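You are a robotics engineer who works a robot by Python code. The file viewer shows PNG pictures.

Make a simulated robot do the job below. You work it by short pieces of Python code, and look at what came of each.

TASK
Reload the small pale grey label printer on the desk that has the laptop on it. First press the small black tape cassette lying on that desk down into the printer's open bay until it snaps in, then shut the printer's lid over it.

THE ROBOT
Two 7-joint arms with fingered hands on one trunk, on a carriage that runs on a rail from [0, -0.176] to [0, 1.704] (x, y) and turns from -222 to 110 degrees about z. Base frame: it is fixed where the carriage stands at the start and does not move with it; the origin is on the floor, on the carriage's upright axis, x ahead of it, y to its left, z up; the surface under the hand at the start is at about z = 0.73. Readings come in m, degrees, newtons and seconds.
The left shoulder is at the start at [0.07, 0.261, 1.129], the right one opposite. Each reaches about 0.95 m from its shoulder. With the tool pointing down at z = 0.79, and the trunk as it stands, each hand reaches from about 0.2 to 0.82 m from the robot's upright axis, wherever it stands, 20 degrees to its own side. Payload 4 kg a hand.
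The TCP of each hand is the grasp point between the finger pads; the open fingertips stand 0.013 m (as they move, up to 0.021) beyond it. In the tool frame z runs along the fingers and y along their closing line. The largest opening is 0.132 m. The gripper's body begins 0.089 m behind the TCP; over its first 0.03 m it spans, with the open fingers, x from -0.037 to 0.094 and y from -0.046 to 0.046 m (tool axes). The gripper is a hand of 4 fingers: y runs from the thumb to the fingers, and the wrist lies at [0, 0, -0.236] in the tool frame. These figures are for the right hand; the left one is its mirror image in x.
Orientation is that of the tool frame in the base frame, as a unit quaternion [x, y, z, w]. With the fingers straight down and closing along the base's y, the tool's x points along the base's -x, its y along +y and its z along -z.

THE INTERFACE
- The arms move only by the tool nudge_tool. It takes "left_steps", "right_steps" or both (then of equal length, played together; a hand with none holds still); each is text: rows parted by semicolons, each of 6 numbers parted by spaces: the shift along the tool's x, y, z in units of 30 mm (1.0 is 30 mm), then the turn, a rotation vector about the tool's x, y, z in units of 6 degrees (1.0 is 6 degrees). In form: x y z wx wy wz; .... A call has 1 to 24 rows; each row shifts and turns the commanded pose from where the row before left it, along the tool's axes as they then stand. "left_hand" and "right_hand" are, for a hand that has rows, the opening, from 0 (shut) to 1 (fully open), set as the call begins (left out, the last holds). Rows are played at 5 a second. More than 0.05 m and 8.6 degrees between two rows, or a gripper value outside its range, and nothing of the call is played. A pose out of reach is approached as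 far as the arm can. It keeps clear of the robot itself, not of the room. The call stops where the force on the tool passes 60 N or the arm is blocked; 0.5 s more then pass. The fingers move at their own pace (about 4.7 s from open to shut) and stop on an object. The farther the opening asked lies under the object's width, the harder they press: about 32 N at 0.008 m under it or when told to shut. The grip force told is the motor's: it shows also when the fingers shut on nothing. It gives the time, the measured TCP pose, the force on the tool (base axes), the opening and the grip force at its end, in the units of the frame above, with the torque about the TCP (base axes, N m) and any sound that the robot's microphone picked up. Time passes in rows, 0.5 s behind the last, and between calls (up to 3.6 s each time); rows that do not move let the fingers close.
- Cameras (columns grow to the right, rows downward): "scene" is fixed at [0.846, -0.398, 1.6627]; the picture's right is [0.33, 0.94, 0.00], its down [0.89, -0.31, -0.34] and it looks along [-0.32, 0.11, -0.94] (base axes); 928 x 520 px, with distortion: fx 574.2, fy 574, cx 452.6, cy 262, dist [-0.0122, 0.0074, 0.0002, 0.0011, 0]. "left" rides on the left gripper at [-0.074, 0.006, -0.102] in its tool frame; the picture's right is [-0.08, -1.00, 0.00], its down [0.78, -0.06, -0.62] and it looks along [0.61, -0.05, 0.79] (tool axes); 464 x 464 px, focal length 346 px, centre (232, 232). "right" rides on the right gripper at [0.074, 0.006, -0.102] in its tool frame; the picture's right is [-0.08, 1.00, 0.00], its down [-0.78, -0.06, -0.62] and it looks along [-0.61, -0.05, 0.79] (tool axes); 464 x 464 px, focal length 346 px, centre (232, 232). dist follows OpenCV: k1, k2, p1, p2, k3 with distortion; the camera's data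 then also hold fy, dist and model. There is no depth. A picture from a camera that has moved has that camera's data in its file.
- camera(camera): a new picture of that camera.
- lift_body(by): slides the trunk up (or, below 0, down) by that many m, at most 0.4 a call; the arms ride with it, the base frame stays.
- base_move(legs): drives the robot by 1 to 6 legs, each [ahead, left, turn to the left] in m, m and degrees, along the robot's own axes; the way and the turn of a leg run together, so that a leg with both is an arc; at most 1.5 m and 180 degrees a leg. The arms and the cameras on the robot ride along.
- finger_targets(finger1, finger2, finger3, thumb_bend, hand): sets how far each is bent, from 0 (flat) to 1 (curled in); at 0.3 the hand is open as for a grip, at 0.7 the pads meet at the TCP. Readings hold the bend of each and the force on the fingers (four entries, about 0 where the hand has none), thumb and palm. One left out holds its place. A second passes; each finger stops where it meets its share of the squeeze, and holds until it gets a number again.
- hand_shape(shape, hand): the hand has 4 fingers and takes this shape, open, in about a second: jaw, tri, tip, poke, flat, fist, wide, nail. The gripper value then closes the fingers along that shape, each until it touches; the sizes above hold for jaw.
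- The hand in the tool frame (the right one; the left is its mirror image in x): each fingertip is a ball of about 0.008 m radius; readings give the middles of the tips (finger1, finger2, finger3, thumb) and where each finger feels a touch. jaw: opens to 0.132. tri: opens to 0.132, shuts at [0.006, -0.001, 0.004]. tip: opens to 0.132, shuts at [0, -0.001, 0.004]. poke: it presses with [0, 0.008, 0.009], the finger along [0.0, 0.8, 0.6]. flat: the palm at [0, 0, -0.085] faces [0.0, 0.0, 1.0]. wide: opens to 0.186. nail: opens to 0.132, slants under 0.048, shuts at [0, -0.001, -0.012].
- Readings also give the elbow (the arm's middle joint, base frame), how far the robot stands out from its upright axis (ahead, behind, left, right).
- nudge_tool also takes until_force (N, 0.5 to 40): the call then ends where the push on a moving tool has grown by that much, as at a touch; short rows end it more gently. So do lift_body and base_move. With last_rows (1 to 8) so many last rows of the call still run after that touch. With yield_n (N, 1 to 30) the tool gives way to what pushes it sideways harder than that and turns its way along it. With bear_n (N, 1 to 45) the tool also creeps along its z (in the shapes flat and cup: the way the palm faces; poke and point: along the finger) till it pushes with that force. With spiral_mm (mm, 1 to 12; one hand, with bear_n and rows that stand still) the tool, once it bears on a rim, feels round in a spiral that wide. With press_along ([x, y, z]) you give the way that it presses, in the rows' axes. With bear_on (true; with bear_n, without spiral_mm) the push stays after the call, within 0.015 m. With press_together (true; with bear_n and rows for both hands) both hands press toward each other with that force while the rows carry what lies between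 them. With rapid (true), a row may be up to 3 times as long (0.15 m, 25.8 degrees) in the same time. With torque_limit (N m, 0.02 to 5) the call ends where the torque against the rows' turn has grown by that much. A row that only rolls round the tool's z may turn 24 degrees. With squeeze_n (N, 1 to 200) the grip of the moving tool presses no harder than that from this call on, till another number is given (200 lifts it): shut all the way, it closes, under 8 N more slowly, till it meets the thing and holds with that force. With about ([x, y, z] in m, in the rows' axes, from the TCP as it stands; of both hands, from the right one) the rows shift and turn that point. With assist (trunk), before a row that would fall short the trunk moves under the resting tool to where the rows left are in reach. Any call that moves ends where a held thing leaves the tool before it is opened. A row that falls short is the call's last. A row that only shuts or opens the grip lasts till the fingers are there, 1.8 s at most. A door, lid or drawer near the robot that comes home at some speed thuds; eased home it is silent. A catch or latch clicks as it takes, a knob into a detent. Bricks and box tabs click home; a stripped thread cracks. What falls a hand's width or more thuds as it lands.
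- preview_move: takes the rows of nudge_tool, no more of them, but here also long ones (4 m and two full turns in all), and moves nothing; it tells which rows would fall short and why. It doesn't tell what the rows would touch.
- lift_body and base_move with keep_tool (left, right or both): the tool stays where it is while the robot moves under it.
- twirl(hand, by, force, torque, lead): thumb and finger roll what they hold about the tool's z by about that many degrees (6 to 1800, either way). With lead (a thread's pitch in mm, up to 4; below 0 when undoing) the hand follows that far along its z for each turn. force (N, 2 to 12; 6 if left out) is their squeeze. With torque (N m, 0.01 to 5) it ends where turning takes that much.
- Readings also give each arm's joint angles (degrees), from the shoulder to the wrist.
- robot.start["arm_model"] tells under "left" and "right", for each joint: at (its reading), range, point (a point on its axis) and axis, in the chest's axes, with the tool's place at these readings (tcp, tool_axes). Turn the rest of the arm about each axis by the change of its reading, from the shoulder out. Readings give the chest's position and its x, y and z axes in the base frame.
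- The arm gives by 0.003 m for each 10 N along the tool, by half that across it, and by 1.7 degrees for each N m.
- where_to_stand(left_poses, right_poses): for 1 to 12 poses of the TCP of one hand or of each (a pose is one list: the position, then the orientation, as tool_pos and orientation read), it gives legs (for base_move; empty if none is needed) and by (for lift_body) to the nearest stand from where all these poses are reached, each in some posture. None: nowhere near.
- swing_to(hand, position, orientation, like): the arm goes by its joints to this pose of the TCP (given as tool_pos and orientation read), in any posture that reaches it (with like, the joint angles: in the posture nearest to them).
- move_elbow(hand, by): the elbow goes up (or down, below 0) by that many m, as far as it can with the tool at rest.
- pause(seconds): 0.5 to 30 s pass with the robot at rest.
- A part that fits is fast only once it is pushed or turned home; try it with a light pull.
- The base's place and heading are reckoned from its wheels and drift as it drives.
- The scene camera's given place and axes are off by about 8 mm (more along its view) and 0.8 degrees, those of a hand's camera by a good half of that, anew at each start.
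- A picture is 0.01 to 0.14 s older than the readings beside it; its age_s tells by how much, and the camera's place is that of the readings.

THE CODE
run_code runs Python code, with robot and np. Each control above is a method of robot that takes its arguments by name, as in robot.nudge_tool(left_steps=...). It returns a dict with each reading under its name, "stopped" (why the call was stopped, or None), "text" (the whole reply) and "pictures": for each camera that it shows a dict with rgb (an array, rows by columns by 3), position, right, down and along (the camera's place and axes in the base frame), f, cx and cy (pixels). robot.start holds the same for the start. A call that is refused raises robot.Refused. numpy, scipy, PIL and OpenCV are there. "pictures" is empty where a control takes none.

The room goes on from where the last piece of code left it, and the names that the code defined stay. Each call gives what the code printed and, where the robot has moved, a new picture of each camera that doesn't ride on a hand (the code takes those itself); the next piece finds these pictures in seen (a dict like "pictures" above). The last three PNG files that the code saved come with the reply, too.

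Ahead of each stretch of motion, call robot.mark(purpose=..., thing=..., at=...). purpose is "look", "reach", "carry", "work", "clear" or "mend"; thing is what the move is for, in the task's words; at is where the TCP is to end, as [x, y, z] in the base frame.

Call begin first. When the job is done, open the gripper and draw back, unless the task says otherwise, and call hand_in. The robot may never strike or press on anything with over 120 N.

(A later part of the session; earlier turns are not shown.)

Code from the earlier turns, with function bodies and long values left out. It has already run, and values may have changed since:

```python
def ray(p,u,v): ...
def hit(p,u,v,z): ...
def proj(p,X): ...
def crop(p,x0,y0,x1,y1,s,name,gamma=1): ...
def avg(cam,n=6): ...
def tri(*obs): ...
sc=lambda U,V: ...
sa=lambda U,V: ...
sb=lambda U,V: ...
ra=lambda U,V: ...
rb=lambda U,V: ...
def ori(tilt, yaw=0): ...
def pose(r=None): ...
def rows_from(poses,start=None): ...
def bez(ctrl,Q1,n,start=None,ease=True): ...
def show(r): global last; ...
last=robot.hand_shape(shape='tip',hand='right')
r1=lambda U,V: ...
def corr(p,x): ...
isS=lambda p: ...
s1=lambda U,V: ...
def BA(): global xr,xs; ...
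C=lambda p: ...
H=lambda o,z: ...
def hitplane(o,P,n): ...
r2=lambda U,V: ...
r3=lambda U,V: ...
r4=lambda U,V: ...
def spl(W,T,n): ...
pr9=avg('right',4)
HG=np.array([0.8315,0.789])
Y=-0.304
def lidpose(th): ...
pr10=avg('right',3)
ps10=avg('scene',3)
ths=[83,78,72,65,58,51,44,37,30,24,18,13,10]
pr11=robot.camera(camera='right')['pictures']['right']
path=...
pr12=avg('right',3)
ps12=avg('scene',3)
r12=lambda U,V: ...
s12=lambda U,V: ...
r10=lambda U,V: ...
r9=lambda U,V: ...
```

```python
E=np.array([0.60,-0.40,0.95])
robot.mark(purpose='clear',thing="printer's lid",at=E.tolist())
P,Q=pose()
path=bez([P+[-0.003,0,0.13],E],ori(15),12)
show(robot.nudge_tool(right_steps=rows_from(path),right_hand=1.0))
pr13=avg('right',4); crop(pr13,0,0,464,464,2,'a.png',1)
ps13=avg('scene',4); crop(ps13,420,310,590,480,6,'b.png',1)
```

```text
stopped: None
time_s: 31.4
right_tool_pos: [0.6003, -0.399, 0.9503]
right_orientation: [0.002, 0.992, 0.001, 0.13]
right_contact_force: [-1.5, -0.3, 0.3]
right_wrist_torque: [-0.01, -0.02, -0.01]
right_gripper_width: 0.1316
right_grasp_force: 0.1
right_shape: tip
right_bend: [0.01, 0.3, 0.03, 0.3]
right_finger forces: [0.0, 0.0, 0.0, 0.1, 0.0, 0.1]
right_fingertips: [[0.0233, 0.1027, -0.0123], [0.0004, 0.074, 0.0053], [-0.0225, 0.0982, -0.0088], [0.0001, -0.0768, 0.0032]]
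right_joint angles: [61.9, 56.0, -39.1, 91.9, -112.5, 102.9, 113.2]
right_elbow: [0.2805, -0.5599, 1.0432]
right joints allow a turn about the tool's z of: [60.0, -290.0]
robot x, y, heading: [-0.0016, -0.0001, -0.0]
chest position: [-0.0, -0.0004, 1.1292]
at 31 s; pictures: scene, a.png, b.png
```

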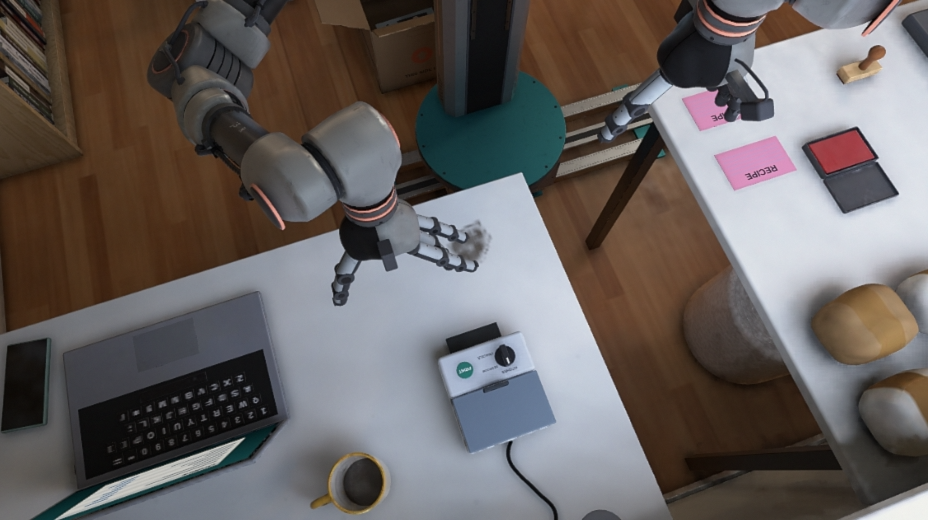

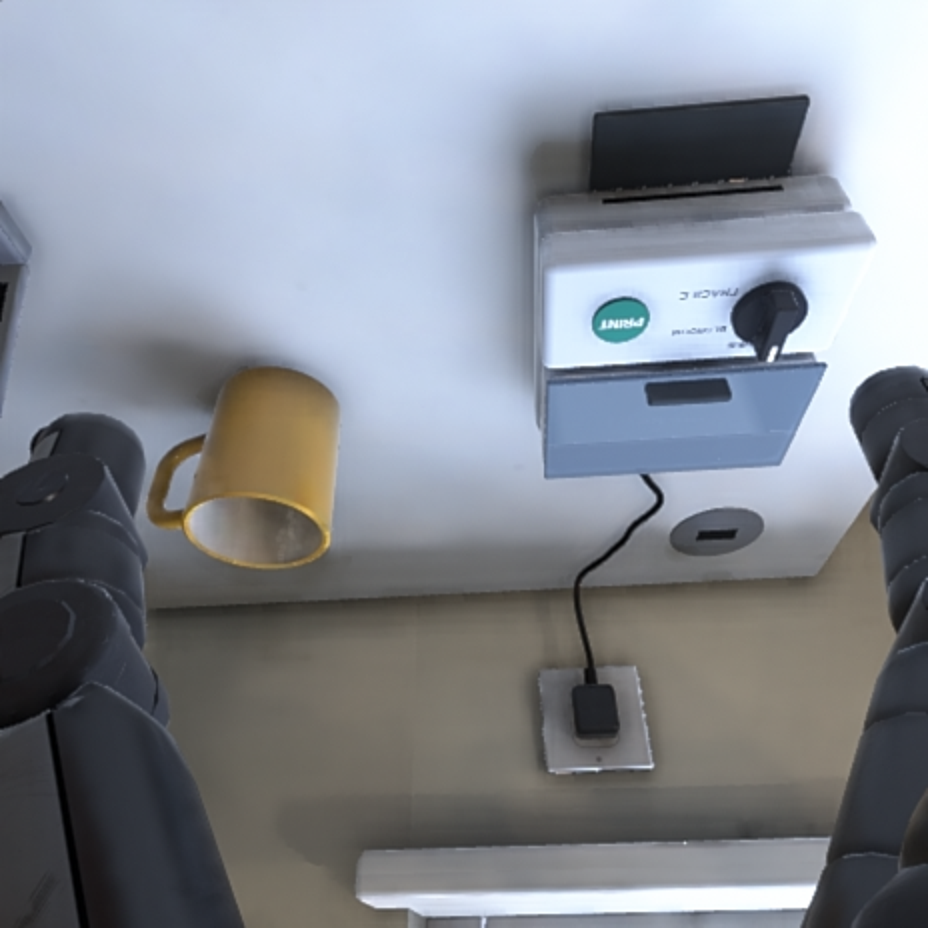

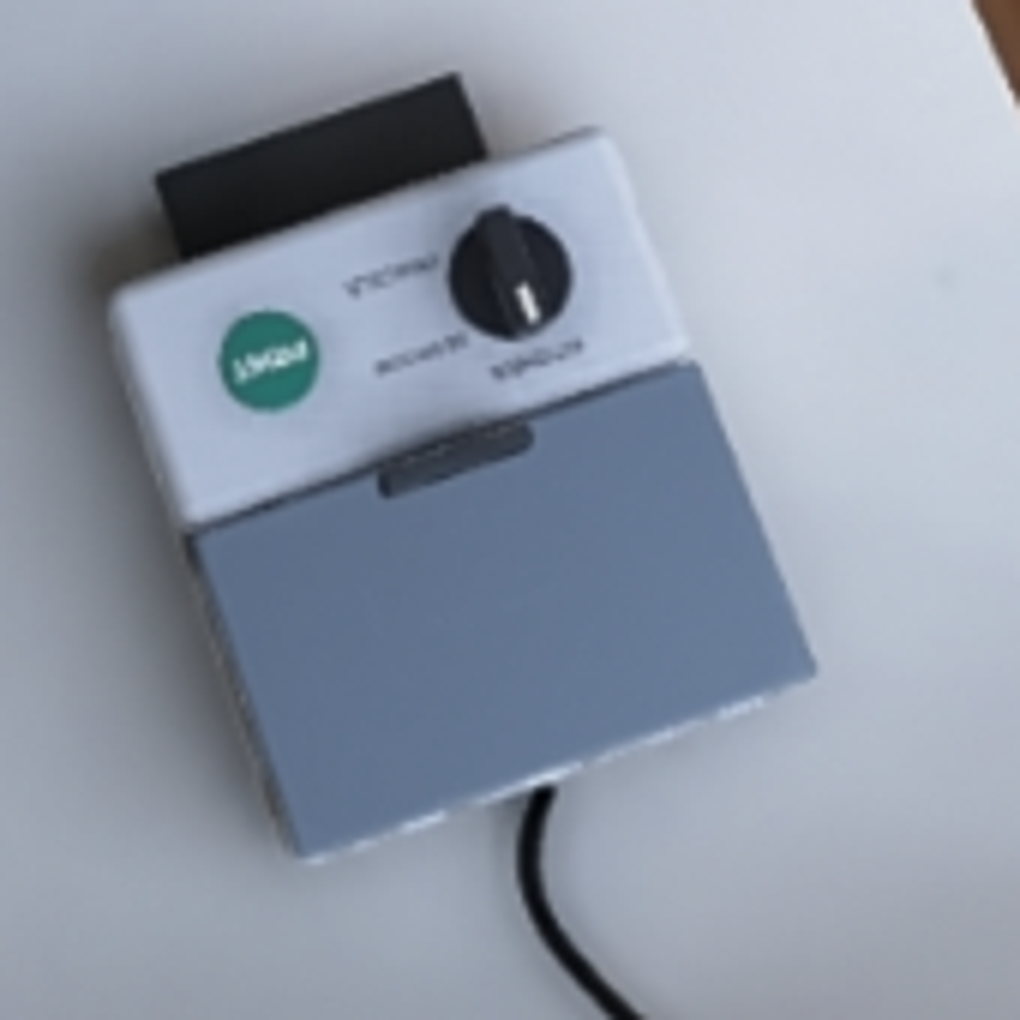

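```python
r13=lambda U,V:(C(pr13),U/2,V/2); s13=lambda U,V:(C(ps13),420+U/6,310+V/6)
for n,a,b in [('fl',(548,383),(194,538)),('fr',(827,365),(698,362)),('br',(780,465),(817,668)),('bl',(545,478),(302,857))]: print(n,tri(r13(*a),s13(*b)))
```

```text
fl (array([ 0.7526, -0.3739,  0.788 ]), [0.001, 0.001])
fr (array([ 0.7529, -0.239 ,  0.7887]), [0.0007, 0.0007])
br (array([ 0.8325, -0.2397,  0.7895]), [0.0005, 0.0005])
bl (array([ 0.8328, -0.3743,  0.7881]), [0.0006, 0.0006])
at 31 s; pictures: none, as the robot has not moved
```

Request:
hand_in()

```text
Handed in.
```

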